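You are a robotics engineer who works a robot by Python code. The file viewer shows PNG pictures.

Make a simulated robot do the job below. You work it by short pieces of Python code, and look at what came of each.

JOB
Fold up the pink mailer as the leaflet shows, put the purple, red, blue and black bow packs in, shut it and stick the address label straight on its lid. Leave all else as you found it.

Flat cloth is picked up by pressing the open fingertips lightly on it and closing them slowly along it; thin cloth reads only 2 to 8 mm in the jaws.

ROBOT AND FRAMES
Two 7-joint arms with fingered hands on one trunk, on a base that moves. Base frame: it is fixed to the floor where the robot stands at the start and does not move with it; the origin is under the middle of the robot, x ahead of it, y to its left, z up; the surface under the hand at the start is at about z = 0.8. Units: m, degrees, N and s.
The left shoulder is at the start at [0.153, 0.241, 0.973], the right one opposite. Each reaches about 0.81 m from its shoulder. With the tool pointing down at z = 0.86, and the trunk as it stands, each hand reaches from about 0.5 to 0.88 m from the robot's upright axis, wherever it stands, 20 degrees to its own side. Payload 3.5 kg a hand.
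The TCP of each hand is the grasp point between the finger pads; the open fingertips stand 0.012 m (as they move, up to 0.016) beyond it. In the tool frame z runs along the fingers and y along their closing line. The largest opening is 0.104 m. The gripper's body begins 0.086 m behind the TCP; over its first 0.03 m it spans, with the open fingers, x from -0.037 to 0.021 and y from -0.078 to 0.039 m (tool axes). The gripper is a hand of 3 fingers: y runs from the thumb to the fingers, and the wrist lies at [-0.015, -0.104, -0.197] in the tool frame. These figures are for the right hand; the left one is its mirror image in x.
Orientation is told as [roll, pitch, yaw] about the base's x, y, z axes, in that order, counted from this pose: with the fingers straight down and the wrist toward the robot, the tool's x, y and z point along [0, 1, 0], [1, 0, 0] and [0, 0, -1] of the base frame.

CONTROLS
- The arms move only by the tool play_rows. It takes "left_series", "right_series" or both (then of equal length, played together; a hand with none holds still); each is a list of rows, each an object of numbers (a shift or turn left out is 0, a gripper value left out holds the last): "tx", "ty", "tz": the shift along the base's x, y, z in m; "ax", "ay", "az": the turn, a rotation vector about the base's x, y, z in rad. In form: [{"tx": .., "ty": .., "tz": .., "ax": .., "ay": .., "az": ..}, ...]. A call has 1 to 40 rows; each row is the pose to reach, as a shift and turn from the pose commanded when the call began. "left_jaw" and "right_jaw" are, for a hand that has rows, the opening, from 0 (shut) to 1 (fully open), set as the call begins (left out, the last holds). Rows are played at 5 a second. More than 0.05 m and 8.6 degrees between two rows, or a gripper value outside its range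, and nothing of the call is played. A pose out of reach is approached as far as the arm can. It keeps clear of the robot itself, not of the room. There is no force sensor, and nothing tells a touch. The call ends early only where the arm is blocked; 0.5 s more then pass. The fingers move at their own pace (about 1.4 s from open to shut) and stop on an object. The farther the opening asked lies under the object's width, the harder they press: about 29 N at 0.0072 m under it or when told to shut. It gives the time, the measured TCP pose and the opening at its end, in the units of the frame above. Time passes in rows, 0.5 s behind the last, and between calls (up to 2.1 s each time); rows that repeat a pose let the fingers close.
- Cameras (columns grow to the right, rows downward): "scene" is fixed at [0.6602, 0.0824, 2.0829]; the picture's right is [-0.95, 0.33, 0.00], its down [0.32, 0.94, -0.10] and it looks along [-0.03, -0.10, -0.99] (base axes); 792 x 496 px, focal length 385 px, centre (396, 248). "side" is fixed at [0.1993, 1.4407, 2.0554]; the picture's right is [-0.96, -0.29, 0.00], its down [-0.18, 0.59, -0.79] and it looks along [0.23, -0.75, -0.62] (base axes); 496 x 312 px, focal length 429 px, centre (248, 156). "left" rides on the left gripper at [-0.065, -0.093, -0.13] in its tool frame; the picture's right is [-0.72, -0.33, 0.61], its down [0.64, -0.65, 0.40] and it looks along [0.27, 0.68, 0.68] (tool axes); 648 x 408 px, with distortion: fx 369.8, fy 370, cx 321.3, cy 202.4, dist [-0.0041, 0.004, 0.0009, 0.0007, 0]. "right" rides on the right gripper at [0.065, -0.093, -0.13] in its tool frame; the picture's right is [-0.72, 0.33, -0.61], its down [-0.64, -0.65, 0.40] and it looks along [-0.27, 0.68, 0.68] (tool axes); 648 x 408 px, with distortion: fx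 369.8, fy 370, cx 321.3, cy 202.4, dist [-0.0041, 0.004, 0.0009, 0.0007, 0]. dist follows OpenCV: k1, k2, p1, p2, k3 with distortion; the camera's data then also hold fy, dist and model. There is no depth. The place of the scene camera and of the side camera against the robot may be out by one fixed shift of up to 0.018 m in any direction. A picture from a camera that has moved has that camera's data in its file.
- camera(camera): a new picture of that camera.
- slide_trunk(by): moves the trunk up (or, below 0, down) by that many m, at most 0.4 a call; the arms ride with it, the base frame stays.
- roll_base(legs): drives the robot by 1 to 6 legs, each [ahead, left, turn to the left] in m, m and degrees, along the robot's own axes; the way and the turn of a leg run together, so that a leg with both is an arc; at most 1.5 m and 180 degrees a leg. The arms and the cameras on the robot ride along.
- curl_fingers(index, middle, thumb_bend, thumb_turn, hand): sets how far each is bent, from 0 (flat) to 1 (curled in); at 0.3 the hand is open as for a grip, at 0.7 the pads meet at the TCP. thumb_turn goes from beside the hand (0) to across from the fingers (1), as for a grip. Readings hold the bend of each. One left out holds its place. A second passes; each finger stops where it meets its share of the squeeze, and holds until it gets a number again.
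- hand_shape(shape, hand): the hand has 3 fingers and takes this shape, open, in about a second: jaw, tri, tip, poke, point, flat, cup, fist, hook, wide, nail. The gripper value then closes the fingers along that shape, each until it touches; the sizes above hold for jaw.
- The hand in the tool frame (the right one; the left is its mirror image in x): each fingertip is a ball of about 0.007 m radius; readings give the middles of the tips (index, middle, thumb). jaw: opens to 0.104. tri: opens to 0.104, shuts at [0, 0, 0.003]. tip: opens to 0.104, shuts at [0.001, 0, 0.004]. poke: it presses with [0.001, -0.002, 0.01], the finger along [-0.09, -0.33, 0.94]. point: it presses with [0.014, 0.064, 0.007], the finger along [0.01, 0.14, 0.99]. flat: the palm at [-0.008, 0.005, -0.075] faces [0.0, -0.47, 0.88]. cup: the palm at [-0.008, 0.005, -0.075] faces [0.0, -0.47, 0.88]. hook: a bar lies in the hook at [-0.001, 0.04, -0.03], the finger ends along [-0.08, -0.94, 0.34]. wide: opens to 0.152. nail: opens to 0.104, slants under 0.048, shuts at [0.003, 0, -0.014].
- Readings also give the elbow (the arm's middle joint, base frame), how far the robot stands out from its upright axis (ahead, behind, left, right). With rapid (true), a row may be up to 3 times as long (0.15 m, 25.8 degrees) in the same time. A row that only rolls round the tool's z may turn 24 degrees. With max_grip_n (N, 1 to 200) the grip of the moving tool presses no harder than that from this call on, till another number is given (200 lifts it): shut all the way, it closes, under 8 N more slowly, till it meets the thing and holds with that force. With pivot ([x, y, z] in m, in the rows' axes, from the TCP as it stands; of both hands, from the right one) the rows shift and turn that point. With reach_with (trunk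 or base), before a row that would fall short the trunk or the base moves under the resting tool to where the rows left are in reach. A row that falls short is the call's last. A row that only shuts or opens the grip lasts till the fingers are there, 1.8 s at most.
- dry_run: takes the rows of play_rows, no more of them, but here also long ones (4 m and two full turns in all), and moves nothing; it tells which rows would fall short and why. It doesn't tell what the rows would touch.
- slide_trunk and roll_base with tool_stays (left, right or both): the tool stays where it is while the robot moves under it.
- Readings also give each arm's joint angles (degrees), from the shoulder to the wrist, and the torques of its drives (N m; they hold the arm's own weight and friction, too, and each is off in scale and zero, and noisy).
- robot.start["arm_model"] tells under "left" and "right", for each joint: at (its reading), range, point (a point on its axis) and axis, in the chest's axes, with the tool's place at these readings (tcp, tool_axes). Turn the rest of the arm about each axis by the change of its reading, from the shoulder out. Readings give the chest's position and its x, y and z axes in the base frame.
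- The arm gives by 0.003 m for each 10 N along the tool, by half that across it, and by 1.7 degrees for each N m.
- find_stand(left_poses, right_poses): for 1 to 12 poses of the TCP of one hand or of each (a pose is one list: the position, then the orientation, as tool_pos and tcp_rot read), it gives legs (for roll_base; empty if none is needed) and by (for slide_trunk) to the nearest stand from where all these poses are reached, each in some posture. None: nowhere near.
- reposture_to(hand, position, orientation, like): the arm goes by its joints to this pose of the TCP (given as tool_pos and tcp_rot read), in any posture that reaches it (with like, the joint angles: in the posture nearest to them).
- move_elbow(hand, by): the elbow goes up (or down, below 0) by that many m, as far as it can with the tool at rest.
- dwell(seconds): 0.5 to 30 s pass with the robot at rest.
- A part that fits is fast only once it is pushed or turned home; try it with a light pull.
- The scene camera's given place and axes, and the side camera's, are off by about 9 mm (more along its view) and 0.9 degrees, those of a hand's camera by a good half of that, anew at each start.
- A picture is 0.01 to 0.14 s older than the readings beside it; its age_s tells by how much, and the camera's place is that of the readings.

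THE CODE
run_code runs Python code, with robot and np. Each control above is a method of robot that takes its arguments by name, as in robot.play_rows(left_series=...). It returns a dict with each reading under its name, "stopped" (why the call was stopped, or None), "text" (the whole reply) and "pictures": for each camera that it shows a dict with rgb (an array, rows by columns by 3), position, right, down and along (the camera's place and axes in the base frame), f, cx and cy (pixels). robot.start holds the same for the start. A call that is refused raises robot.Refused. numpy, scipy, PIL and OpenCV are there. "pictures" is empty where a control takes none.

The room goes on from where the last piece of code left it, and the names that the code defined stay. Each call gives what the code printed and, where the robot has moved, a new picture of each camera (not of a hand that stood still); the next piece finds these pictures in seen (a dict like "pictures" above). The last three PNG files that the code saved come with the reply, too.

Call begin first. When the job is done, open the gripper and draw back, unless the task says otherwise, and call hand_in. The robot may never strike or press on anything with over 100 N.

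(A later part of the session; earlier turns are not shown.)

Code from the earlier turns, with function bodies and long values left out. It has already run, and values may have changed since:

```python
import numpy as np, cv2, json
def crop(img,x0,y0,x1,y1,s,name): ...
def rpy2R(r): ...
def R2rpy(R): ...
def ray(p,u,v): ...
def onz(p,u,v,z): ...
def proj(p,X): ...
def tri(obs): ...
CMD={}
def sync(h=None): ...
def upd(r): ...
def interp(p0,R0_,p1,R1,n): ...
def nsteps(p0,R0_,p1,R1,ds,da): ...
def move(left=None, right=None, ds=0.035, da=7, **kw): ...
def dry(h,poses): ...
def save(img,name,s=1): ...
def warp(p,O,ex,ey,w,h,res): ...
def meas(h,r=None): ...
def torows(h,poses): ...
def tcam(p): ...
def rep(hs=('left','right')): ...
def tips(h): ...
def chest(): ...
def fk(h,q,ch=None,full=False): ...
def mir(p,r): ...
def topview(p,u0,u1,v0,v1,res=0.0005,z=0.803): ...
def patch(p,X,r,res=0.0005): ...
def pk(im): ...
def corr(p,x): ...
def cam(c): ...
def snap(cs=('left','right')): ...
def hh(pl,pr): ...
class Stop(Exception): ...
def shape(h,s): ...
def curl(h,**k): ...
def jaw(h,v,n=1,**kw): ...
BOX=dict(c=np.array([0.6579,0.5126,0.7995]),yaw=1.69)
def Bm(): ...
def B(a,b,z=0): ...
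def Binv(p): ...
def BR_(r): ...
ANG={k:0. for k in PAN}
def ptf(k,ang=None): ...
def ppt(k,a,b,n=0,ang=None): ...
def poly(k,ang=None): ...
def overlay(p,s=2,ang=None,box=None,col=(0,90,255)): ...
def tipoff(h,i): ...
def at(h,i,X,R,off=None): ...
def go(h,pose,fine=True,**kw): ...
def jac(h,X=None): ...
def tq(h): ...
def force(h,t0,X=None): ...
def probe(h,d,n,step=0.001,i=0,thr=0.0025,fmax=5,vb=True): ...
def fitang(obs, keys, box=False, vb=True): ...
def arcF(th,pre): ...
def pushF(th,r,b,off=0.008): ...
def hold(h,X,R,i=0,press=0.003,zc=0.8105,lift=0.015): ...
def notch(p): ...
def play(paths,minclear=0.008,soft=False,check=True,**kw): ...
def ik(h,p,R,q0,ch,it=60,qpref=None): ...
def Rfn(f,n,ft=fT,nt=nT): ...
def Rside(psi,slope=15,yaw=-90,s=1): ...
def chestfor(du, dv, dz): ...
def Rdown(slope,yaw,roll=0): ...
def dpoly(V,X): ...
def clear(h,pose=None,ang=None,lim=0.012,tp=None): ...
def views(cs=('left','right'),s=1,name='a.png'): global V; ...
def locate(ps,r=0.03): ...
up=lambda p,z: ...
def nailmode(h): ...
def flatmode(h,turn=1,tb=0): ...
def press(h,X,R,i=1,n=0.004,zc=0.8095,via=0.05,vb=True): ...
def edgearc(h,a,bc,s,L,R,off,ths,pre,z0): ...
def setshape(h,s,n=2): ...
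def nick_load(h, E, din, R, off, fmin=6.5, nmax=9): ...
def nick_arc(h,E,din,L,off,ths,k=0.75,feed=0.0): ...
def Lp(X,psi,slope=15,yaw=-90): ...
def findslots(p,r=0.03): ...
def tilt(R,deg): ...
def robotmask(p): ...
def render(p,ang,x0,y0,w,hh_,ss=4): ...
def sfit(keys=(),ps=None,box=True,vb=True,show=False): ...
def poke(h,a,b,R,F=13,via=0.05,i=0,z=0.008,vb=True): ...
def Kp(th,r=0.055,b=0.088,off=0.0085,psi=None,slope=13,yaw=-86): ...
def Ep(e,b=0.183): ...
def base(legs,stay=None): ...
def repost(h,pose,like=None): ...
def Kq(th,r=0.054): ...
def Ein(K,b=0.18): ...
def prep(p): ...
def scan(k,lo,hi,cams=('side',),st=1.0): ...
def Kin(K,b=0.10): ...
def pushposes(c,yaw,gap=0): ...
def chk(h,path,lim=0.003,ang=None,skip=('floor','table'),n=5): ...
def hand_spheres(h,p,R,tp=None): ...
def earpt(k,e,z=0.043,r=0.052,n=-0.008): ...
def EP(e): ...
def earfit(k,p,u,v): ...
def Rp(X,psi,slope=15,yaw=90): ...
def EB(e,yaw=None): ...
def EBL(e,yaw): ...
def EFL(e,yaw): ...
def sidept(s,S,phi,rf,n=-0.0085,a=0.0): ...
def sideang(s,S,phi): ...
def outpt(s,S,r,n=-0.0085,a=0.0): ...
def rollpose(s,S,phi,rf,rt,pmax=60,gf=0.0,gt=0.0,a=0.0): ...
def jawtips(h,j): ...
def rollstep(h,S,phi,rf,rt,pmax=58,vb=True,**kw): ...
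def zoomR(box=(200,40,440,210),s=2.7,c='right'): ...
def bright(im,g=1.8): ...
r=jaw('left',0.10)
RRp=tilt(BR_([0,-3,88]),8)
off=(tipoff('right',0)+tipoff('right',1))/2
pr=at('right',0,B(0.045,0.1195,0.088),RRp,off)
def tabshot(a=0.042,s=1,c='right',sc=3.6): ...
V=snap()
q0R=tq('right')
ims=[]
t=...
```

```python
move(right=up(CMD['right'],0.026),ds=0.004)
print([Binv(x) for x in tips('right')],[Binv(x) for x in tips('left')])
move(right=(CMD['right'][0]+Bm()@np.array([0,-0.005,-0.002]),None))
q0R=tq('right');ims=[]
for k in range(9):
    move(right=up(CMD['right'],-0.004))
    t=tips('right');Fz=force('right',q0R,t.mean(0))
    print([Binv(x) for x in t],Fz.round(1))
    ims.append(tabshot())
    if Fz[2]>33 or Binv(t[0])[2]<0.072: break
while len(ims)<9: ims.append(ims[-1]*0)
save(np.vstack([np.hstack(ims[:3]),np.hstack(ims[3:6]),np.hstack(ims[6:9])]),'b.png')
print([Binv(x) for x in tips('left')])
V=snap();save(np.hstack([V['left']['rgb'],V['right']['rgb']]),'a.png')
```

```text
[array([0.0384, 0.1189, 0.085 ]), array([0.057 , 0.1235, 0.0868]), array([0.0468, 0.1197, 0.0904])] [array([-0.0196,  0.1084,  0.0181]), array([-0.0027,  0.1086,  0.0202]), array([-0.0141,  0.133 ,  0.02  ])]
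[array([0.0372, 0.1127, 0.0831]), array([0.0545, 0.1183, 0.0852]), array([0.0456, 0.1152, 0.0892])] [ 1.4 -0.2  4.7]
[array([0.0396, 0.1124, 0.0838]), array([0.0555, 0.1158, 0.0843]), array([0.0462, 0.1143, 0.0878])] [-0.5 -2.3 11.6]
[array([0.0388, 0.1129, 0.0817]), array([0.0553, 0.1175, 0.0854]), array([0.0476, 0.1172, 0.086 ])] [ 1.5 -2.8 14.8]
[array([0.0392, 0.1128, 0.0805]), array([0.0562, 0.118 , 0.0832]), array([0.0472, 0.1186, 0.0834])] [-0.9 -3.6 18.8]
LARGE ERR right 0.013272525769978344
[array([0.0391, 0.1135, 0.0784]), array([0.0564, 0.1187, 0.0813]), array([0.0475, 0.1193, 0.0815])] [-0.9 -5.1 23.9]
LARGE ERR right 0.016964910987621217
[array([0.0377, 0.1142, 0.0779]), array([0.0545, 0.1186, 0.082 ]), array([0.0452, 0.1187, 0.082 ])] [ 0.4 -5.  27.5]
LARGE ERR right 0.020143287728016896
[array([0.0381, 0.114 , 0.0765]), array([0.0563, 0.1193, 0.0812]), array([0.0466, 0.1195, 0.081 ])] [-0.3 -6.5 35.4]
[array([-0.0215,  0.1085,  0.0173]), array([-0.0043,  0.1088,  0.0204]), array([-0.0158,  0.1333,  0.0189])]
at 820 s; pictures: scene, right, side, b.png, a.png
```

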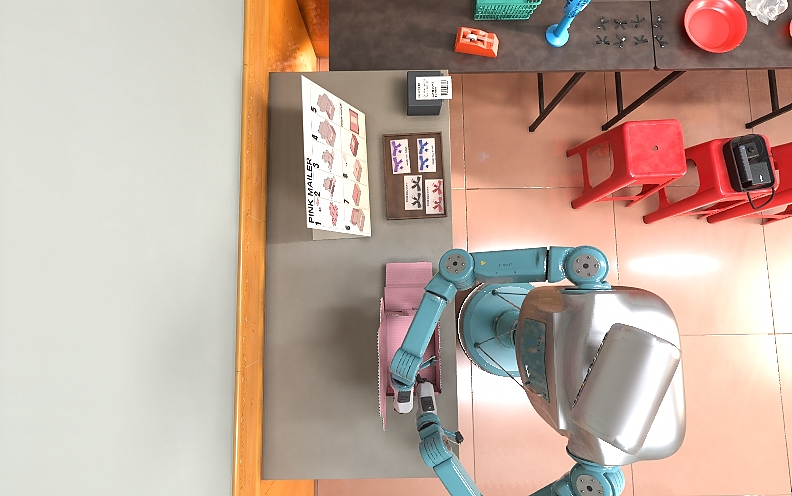

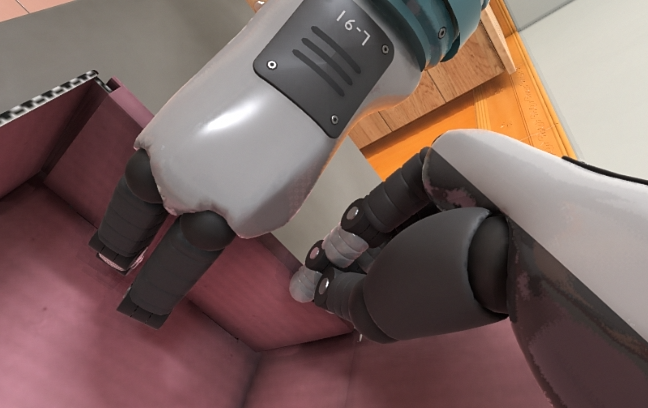

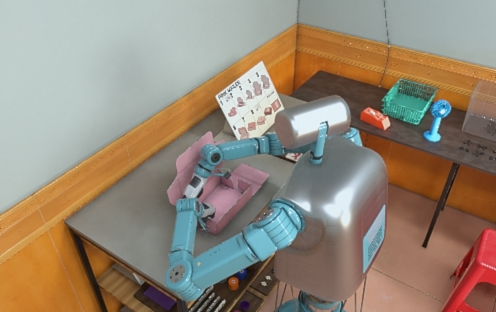

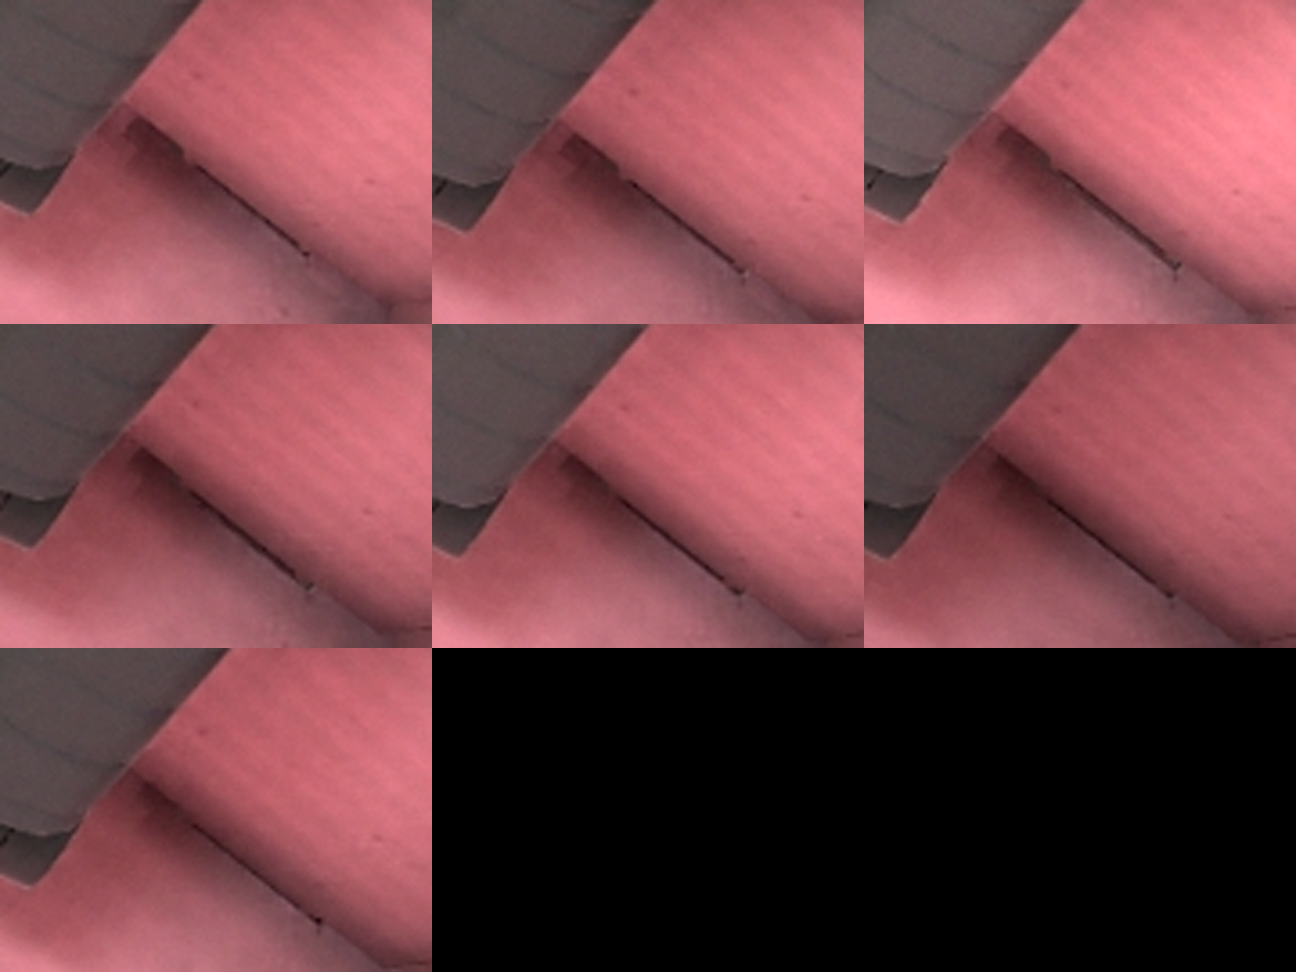

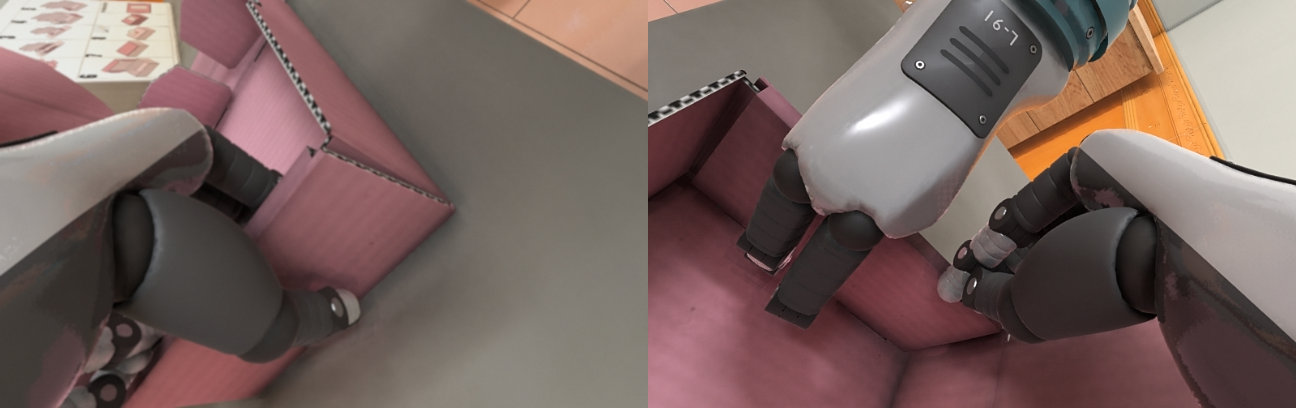

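```python
ims=[]
for k in range(3):
    move(right=up(CMD['right'],0.009),ds=0.003)
    print([Binv(x) for x in tips('right')]);ims.append(tabshot())
move(right=up(CMD['right'],0.01),ds=0.003);ims.append(tabshot())
for j in (0.17,0.24):
    jaw('left',j);print([Binv(x) for x in tips('left')]);ims.append(tabshot())
save(np.vstack([np.hstack(ims[:3]),np.hstack(ims[3:6])]),'b.png')
```

```text
LARGE ERR right 0.012301418164498156
[array([0.039 , 0.1117, 0.0788]), array([0.0557, 0.1157, 0.0818]), array([0.0475, 0.1161, 0.0819])]
[array([0.0392, 0.1103, 0.079 ]), array([0.0578, 0.115 , 0.0812]), array([0.048 , 0.1176, 0.0828])]
[array([0.0363, 0.1081, 0.087 ]), array([0.0528, 0.1175, 0.087 ]), array([0.0436, 0.1202, 0.0904])]
[array([-0.0187,  0.1059,  0.017 ]), array([-0.0018,  0.1058,  0.0203]), array([-0.0132,  0.1386,  0.0197])]
[array([-0.0183,  0.1033,  0.0165]), array([-0.0015,  0.1022,  0.0199]), array([-0.0126,  0.142 ,  0.0195])]
at 826 s; pictures: scene, right, left, side, b.png
```

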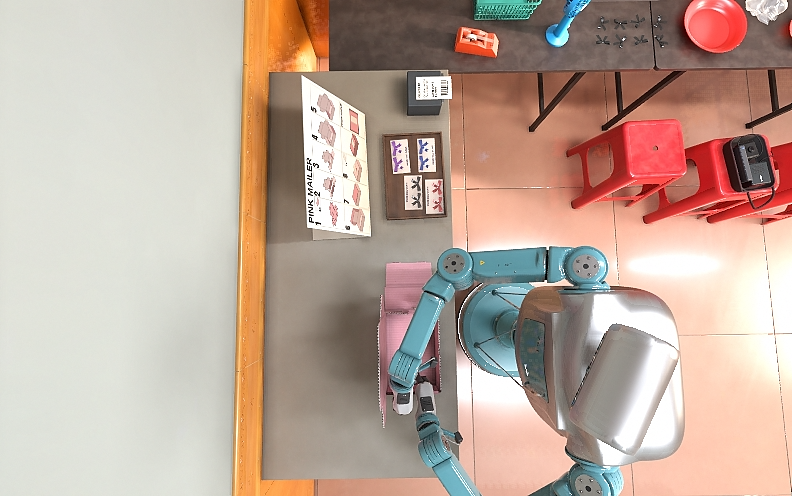

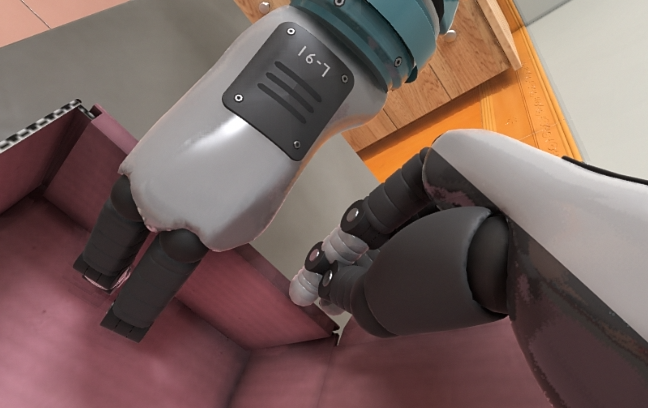

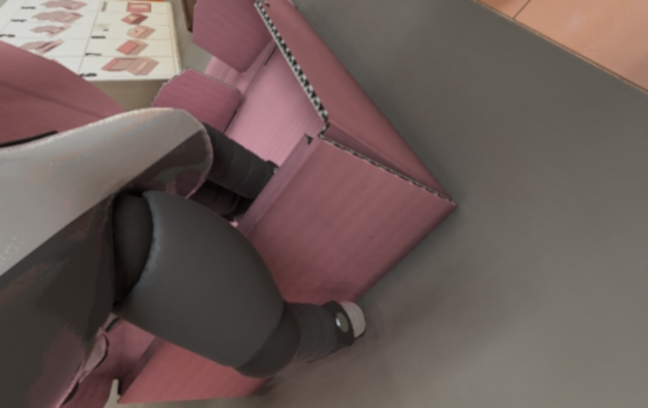

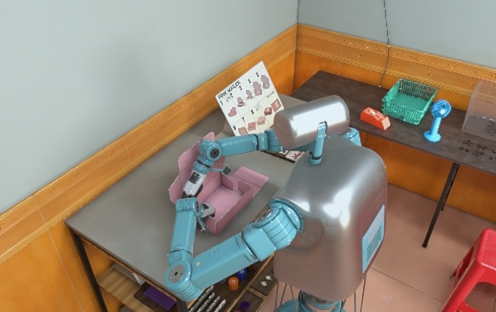

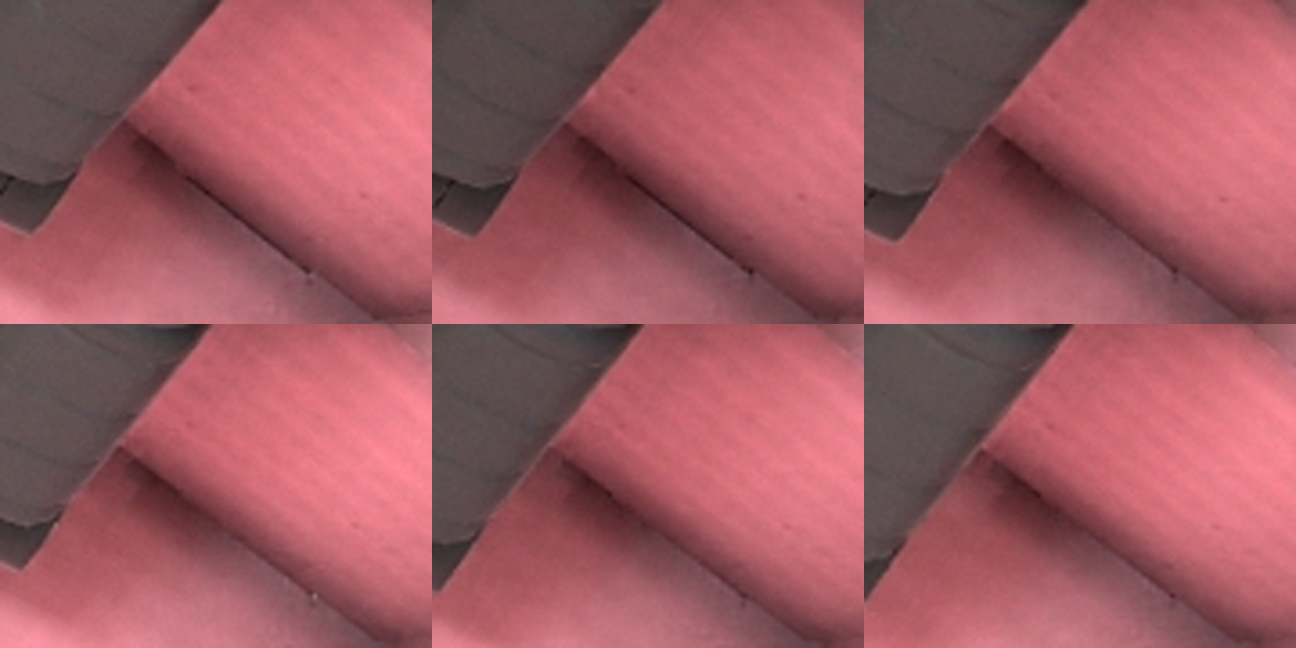

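```python
go('right',[up(CMD['right'],0.02),(B(0.0,-0.03,0.13),BR_([0,-10,75]))])
jaw('left',0.4)
go('left',[up(CMD['left'],0.09),(B(0,0.22,0.15),BR_([0,-10,-90]))])
ANG.update(sideang(1,90,180));ANG['F']=88;ANG['eFL']=90;ANG['eKL']=90
sfit(['F'])
views();save(bright(V['right']['rgb'],1.3),'b.png',2)
```

```text
fit [0.5516 0.4805 0.8015] 2.44 {'F': np.float64(89.9)}
at 830 s; pictures: scene, right, left, side, a.png, b.png
```

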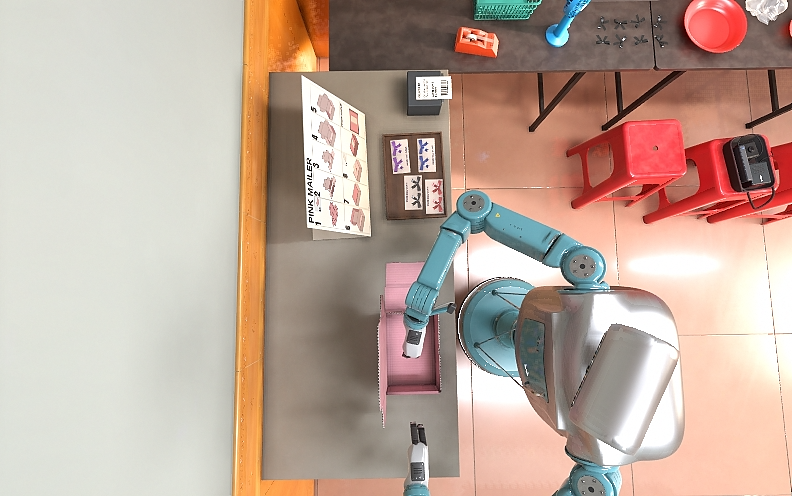

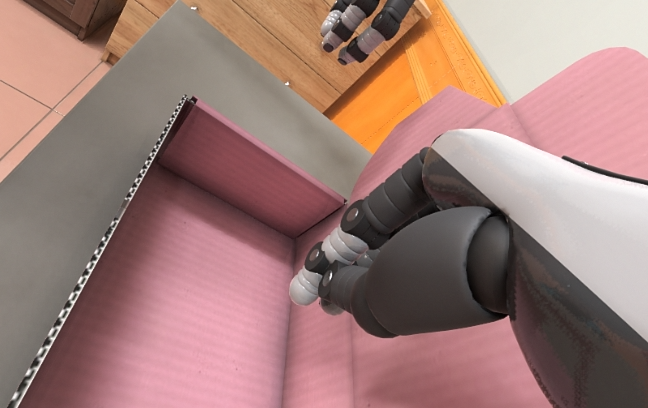

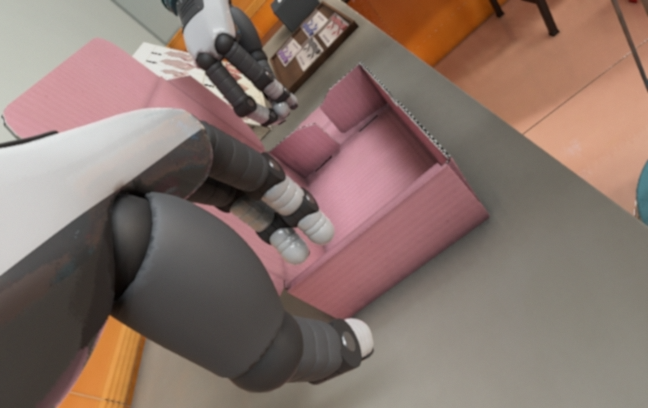

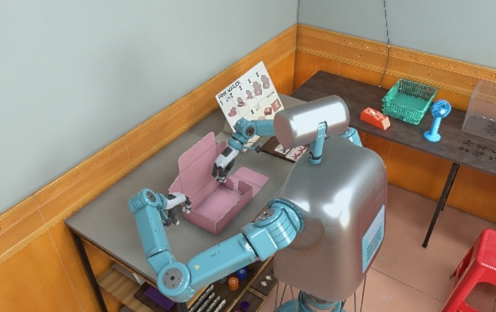

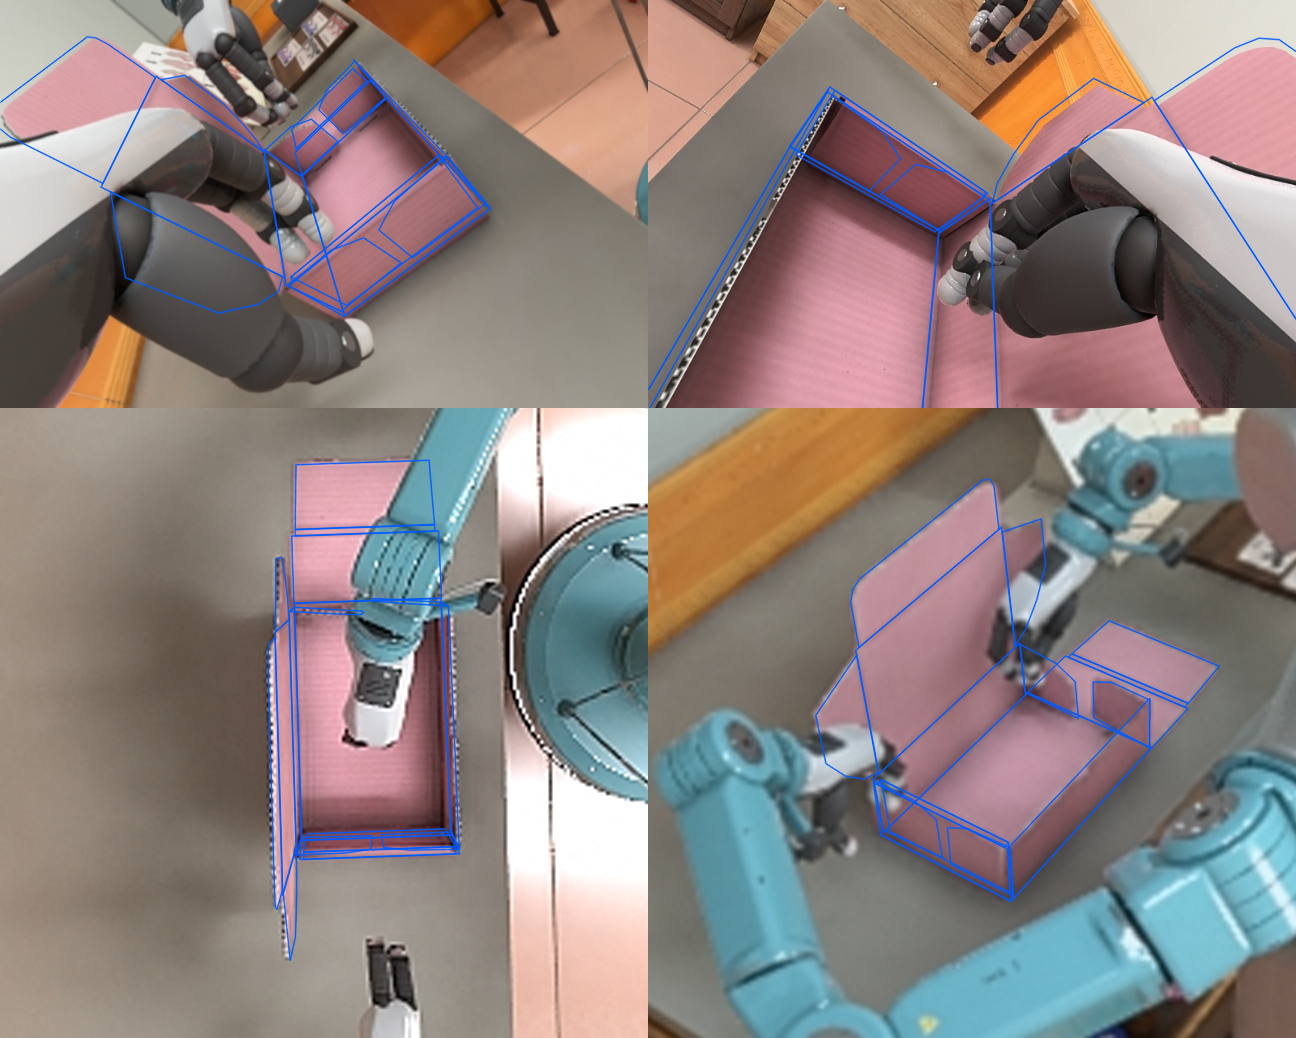

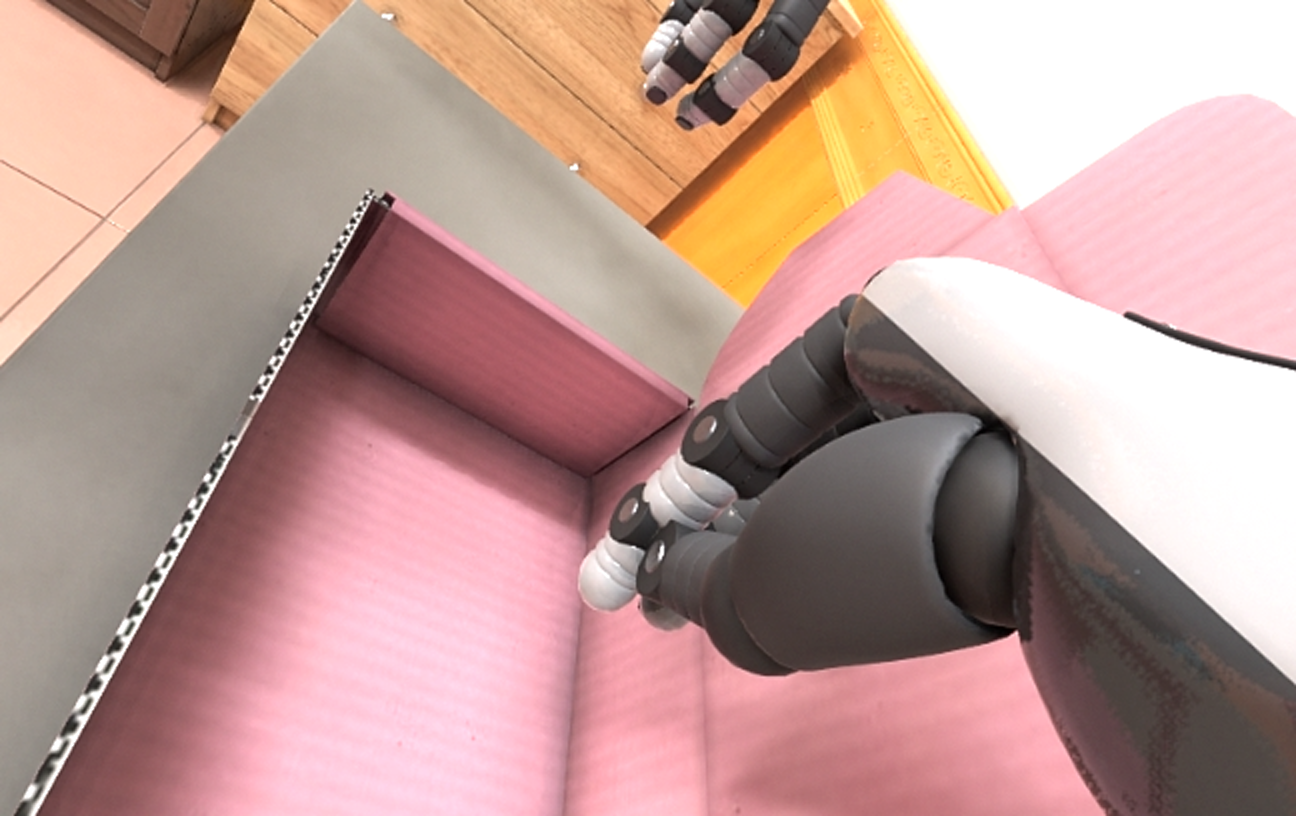

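```python
BOX['c'][:2]=[0.553,0.481];BOX['yaw']=2.6;ANG['K']=87
RR=BR_([0,-8,90])
go('right',[(B(0,-0.15,0.15),BR_([0,-10,80])),(B(0,-0.29,0.10),RR)])
setshape('right','nail');r=jaw('right',0.3);r=jaw('right',0.3);print(r['right_fingertips'])
OFFR=tipoff('right',2)
setshape('left','poke',3)
RHL=BR_([0,-11,-75])
ph=at('left',0,B(0.005,0.02,0.008),RHL)
print(chk('left',[up(ph,0.13),ph]),clear('left',up(ph,-0.005),None,0.015))
NICK=at('right',2,B(0,-0.2745-0.004,0.0035),RR,OFFR)
ps=nick_arc('right',(0,-0.2745),(0,1),0.074,OFFR,[0,15,30,45,60,75],0.8,0)
print(chk('right',[up(ps[0],0.03)]+ps))
for th,q in zip([0,15,30,45,60,75],ps): print(th,clear('right',q,dict(ANG,TR=th/2,IR=th/2),0.01),round(hh(ph,q),3))
views()
```

```text
right nail [0.31, 0.93, 0.3, 0.97] [[-0.0001, 0.0578, 0.0024], [-0.0088, -0.004, -0.0475], [0.0, -0.0601, 0.002]]
[[0.0023, 0.0237, -0.0139], [-0.0088, -0.004, -0.0475], [0.0016, -0.0239, -0.0148]]
left poke [0.74, 0.93, 1.0, 0.87] [[-0.0043, -0.0109, -0.0003], [0.0089, -0.0038, -0.0468], [-0.0151, 0.0043, -0.0364]]
left contacts {} | every row is in reach
True ['floor-idx13 -5', 'table-idx13 -2']
right contacts {(1, 'IR-thb'): -3.0, (2, 'IR-thb'): 0.0, (6, 'eFR-idx'): 1.0} | every row is in reach
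True
0 ['IR-thb25 -3', 'table-thb25 -2'] 0.197
15 ['IR-thb25 -3'] 0.182
30 ['IR-thb25 -3'] 0.161
45 ['IR-thb25 -3'] 0.138
60 ['IR-thb25 -3'] 0.115
75 ['eFR-idx8 1', 'eKR-palm6 6', 'IR-thb25 -3'] 0.093
at 845 s; pictures: scene, right, left, side, a.png
```

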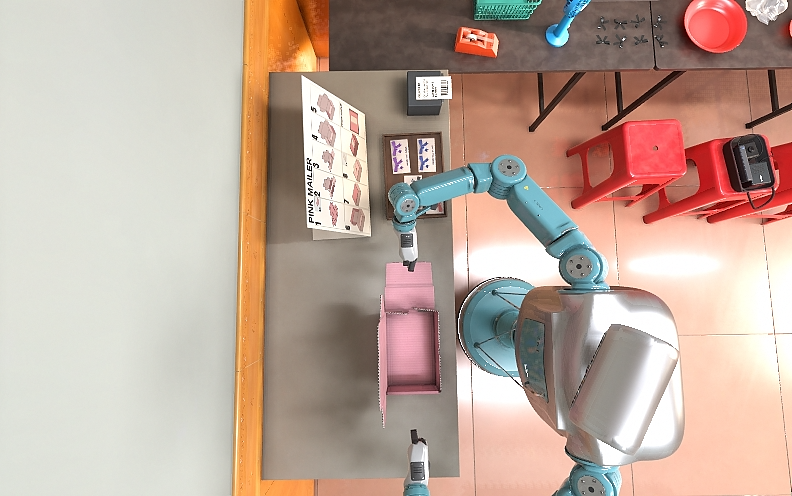

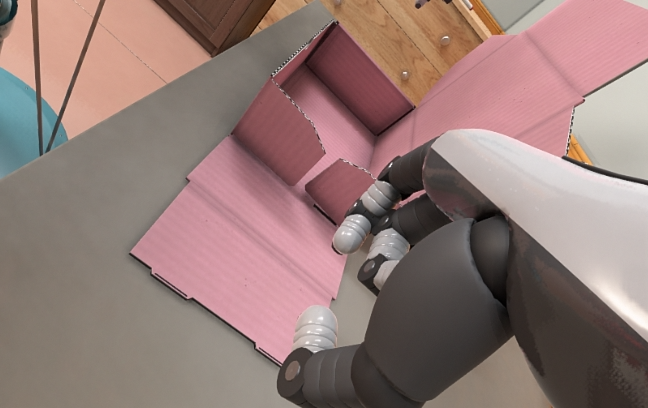

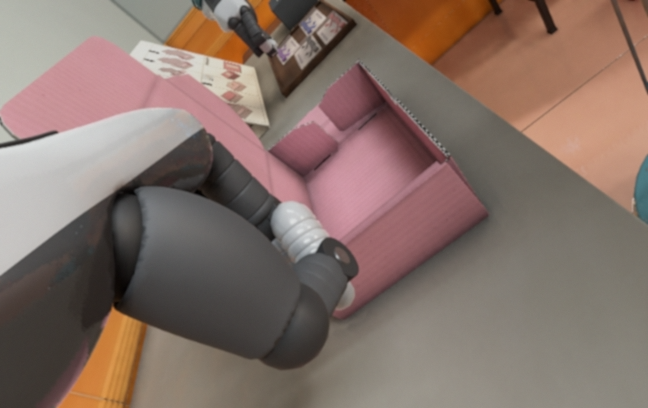

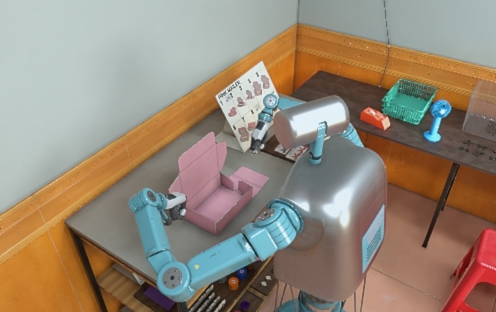

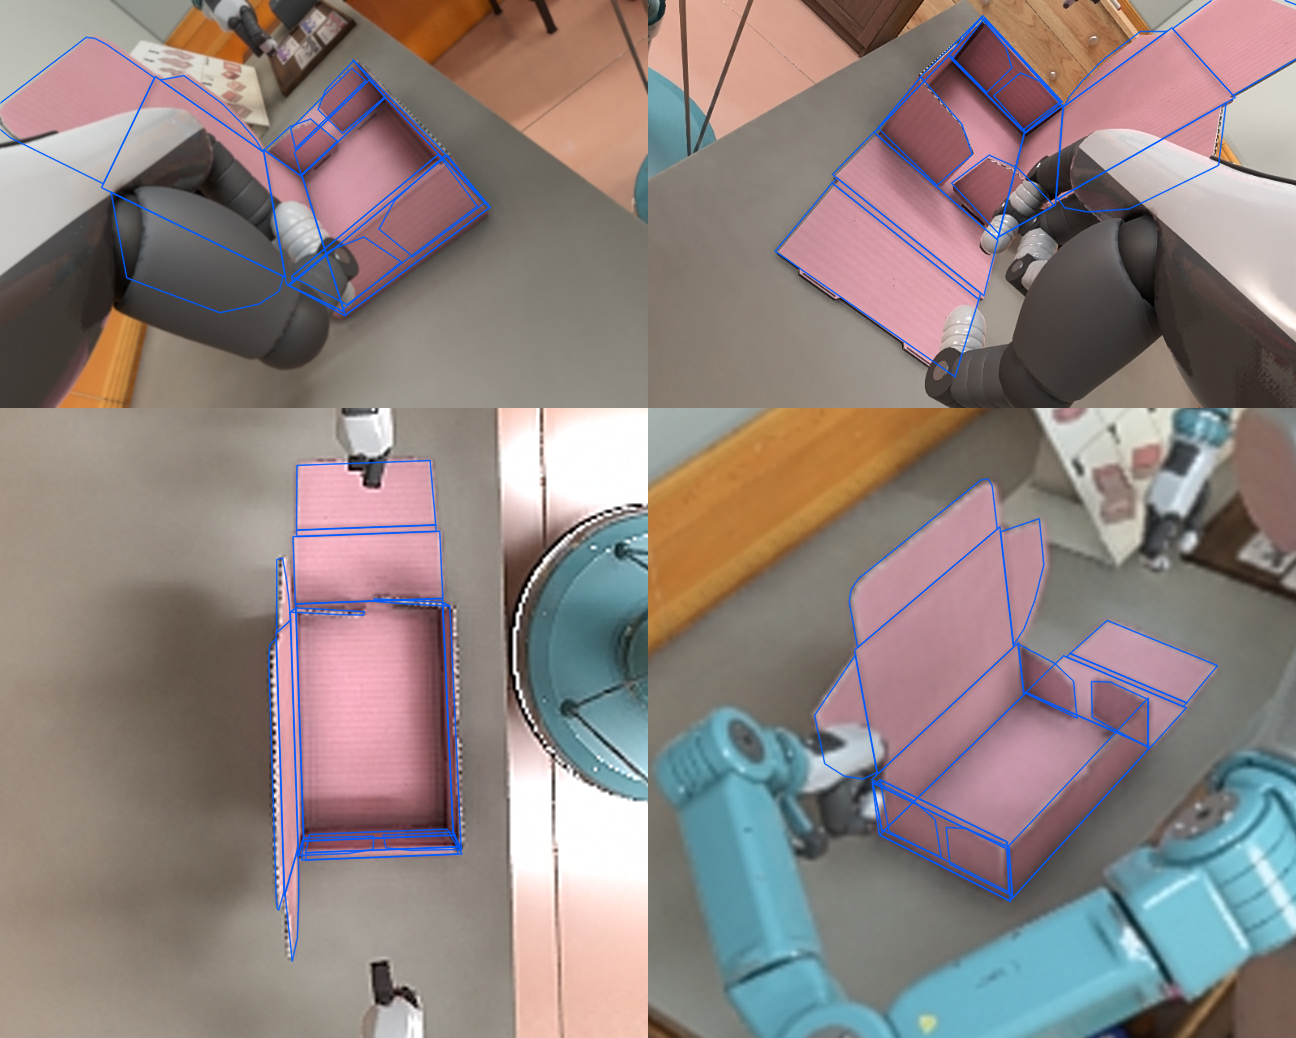

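```python
ANG['F']=88.5
r=shape('left','poke');r=shape('left','poke');print(r['left_fingertips'],r['left_bend'])
ph=at('left',0,B(0.005,0.02,0.008),RHL)
go('left',[up(ph,0.13),up(ph,0.05)])
poke('left',0.005,0.02,RHL,F=17,via=0)
nick_load('right',(0,-0.2745),(0,1),RR,OFFR,fmin=6.0,nmax=7)
NICK=CMD['right']
ps=nick_arc('right',(0,-0.2745),(0,1),0.074,OFFR,np.arange(3,31,3),0.8,0)
play({'right':ps})
print(Binv(tips('right')[2]),tipoff('right',2))
ANG['TR']=ANG['IR']=15
views()
```

```text
[[-0.0043, -0.0109, -0.0003], [0.0089, -0.0038, -0.0468], [-0.0151, 0.0043, -0.0364]] [0.74, 0.93, 1.0, 0.87]
poke [0.0062 0.016  0.0092] [-0.0039 -0.0068 -0.0002] [-5.9  7.7 24.6]
[ 0.0013 -0.2853  0.0056] [ 0.0021 -0.0243 -0.0147] 0.8
[ 0.001  -0.2834  0.0076] [ 0.0019 -0.0257 -0.0148] 1.2
[ 0.0031 -0.2804  0.0064] [ 0.0016 -0.0238 -0.0155] 2.9
[ 0.0012 -0.2796  0.0055] [ 0.002  -0.0253 -0.0144] 6.1
[ 0.0014 -0.2709  0.0367] [ 0.0019 -0.0267 -0.014 ]
at 861 s; pictures: scene, right, left, side, a.png
```

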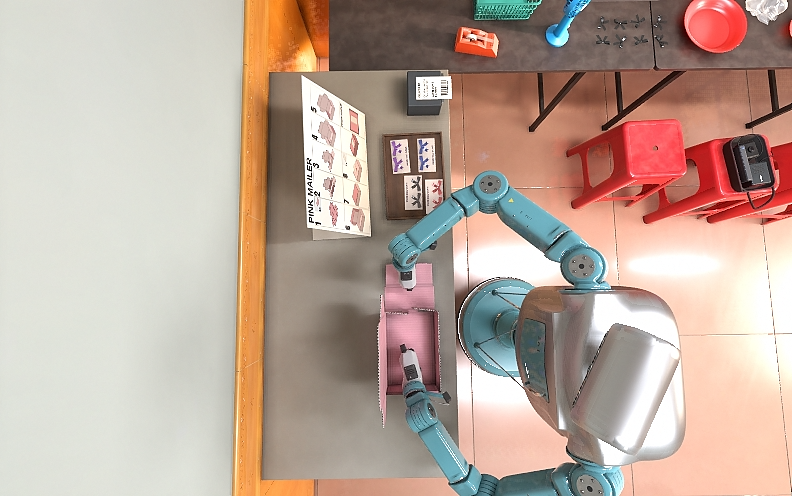

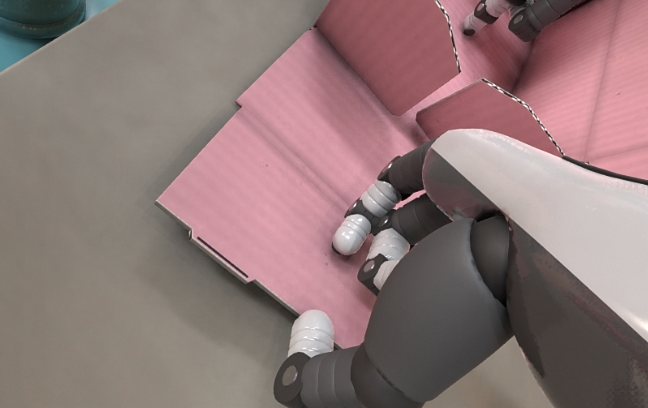

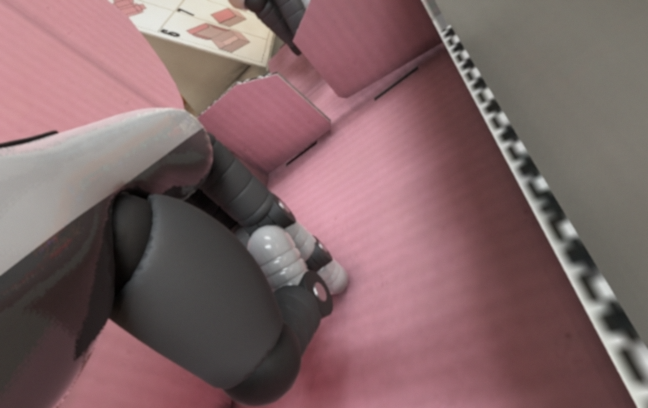

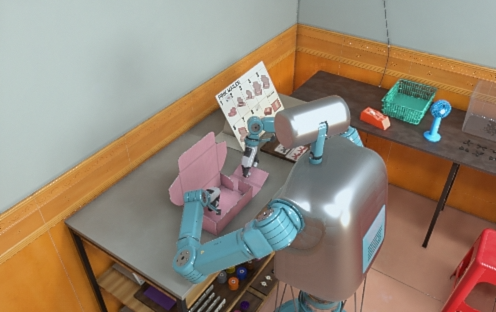

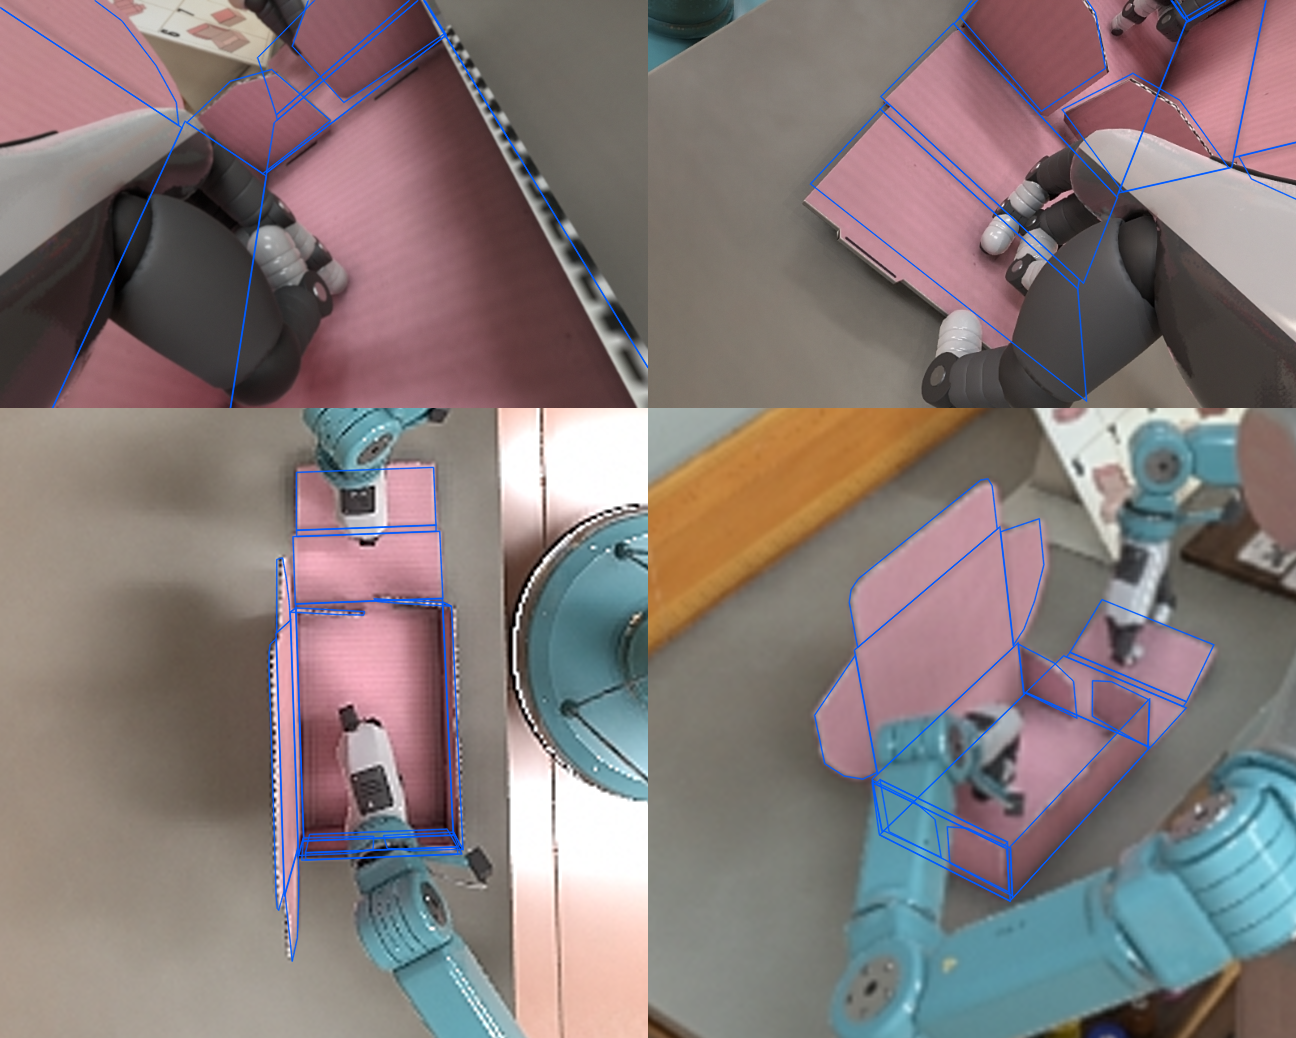

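```python
play({'right':nick_arc('right',(0,-0.2745),(0,1),0.074,OFFR,np.arange(33,76,3),0.77,0)})
print(Binv(tips('right')[2]),tipoff('right',2))
im=cam('right')['rgb']
play({'right':nick_arc('right',(0,-0.2745),(0,1),0.074,OFFR,np.arange(70,49,-5),0.77,0)})
d=Bm()@np.array([0,-np.cos(np.radians(50)),np.sin(np.radians(50))])
move(right=(CMD['right'][0]+d*0.022,None),ds=0.005)
go('right',[up(CMD['right'],0.03),at('right',2,B(0,-0.32,0.10),BR_([0,0,90])),at('right',2,B(-0.01,-0.37,0.10),BR_([0,0,90]))])
setshape('right','flat');r=curl('right',index=0,middle=0);print(r['right_fingertips'])
ANG['TR']=ANG['IR']=15
sfit(['IR'])
views();save(im,'b.png')
```

```text
[ 0.0022 -0.2259  0.0763] [ 0.0023 -0.0297 -0.0125]
right flat [0.01, 0.0, 0.33, 0.0] [[0.0119, 0.093, -0.0212], [-0.0104, 0.1059, -0.0193], [0.0415, 0.0575, -0.0471]]
[[0.0108, 0.0957, -0.0248], [-0.0104, 0.1059, -0.0193], [0.0415, 0.0575, -0.0471]]
fit [0.5521 0.4799 0.8015] 2.63 {'IR': np.float64(15.7)}
at 875 s; pictures: scene, right, side, a.png, b.png
```

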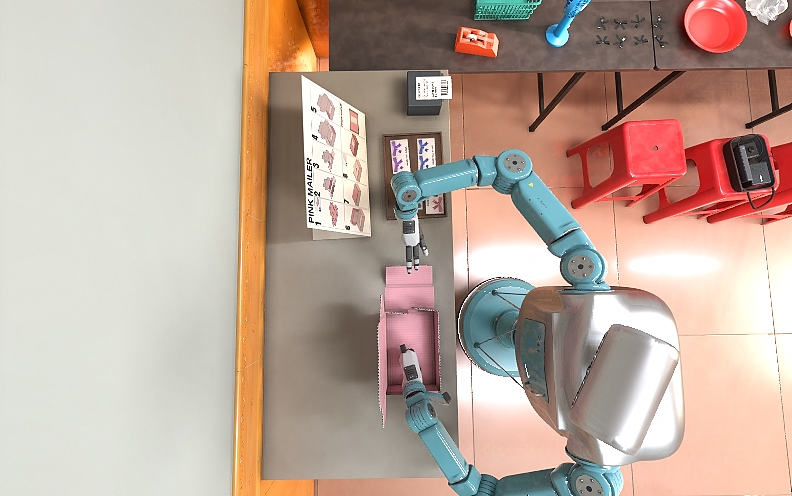

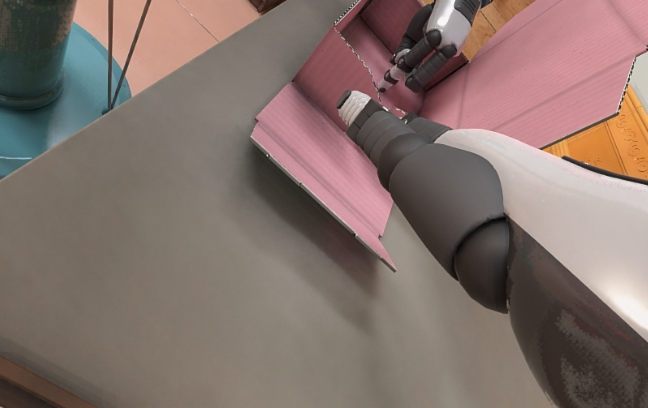

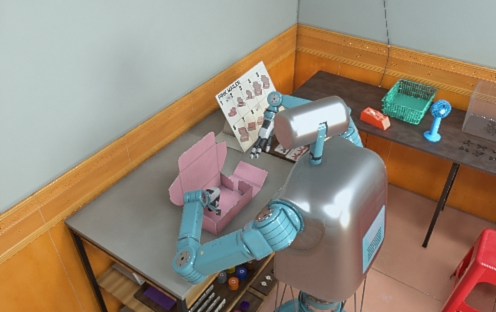

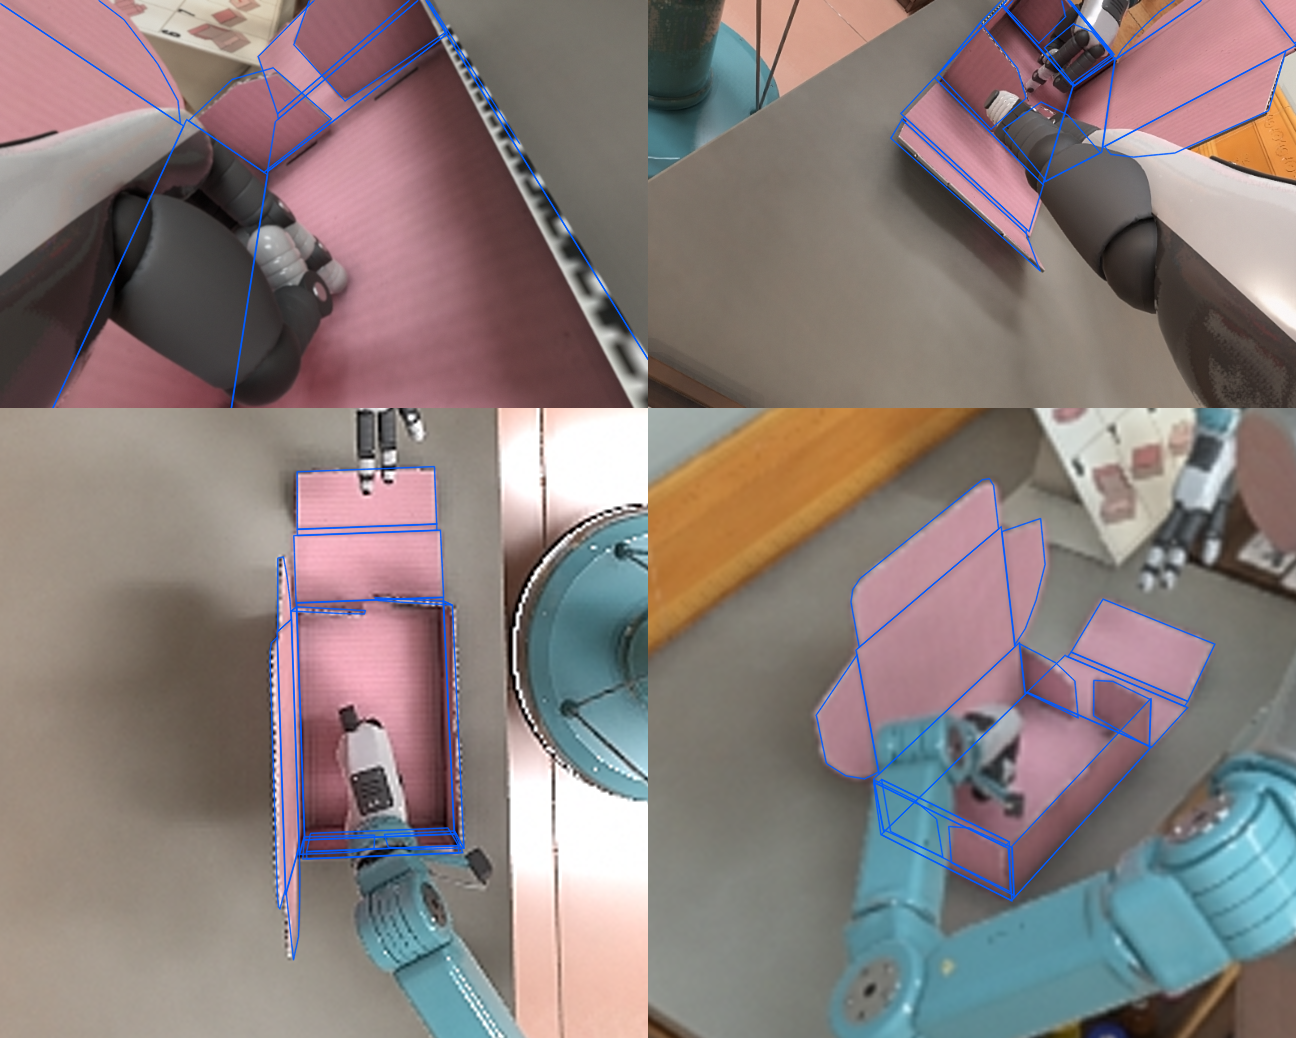

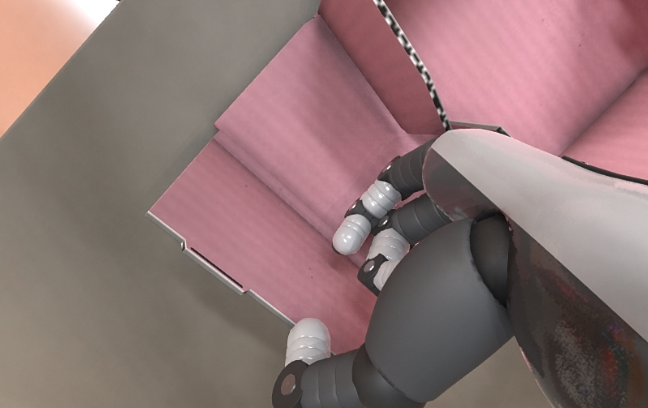

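```python
BOX['c'][:2]=[0.553,0.4815]
OBST={'tray':((0.41,-0.26,0.7),(0.65,0.07,0.83)),'leaf':((0.67,-0.35,0.7),(1.02,0.125,1.07)),'block':((0.39,-0.47,0.7),(0.56,-0.29,0.91))}
def obst(h,poses,tp=None,skip=()):
    out={}
    for p in poses:
        L=hand_spheres(h,*p,tp=tp)
        for k,(lo,hi) in OBST.items():
            if k in skip: continue
            d=(np.linalg.norm(np.maximum(np.maximum(np.array(lo)-L[:,:3],L[:,:3]-np.array(hi)),0),axis=1)-L[:,3]).min()
            out[k]=round(min(out.get(k,9),float(d)),3)
    return out
ANG.update(sideang(-1,0,31))
pre=[Rp(B(0.006,-0.29,0.05),180,28),Rp(B(0.006,-0.285,0.012),180,28),Rp(B(0.006,-0.245,0.011),180,28)]
arc=[Rp(sidept(-1,S,np.interp(S,[0,15,30,60,90],[31,42,47,52,52]),0.038,a=0.006),180,28) for S in range(0,61,5)]
ob=obst('right',pre+arc);print(ob)
if chk('right',pre) and dry('right',pre+arc).startswith('every') and min(ob.values())>0.01:
    go('right',pre)
    play({'right':arc})
    print(Binv(tips('right')[1]),tipoff('right',1))
    im=cam('right')['rgb']
    play({'right':arc[::-1][:8]})
    go('right',[Rp(B(0.006,-0.27,0.04),180,28)])
    ANG.update(sideang(-1,15,32));sfit(['SR','IR'])
    views();save(im,'b.png');rep()
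```

```text
{'tray': -0.005, 'leaf': 0.038, 'block': 0.203}
right contacts {} | every row is in reach
at 875 s; pictures: scene, side
```

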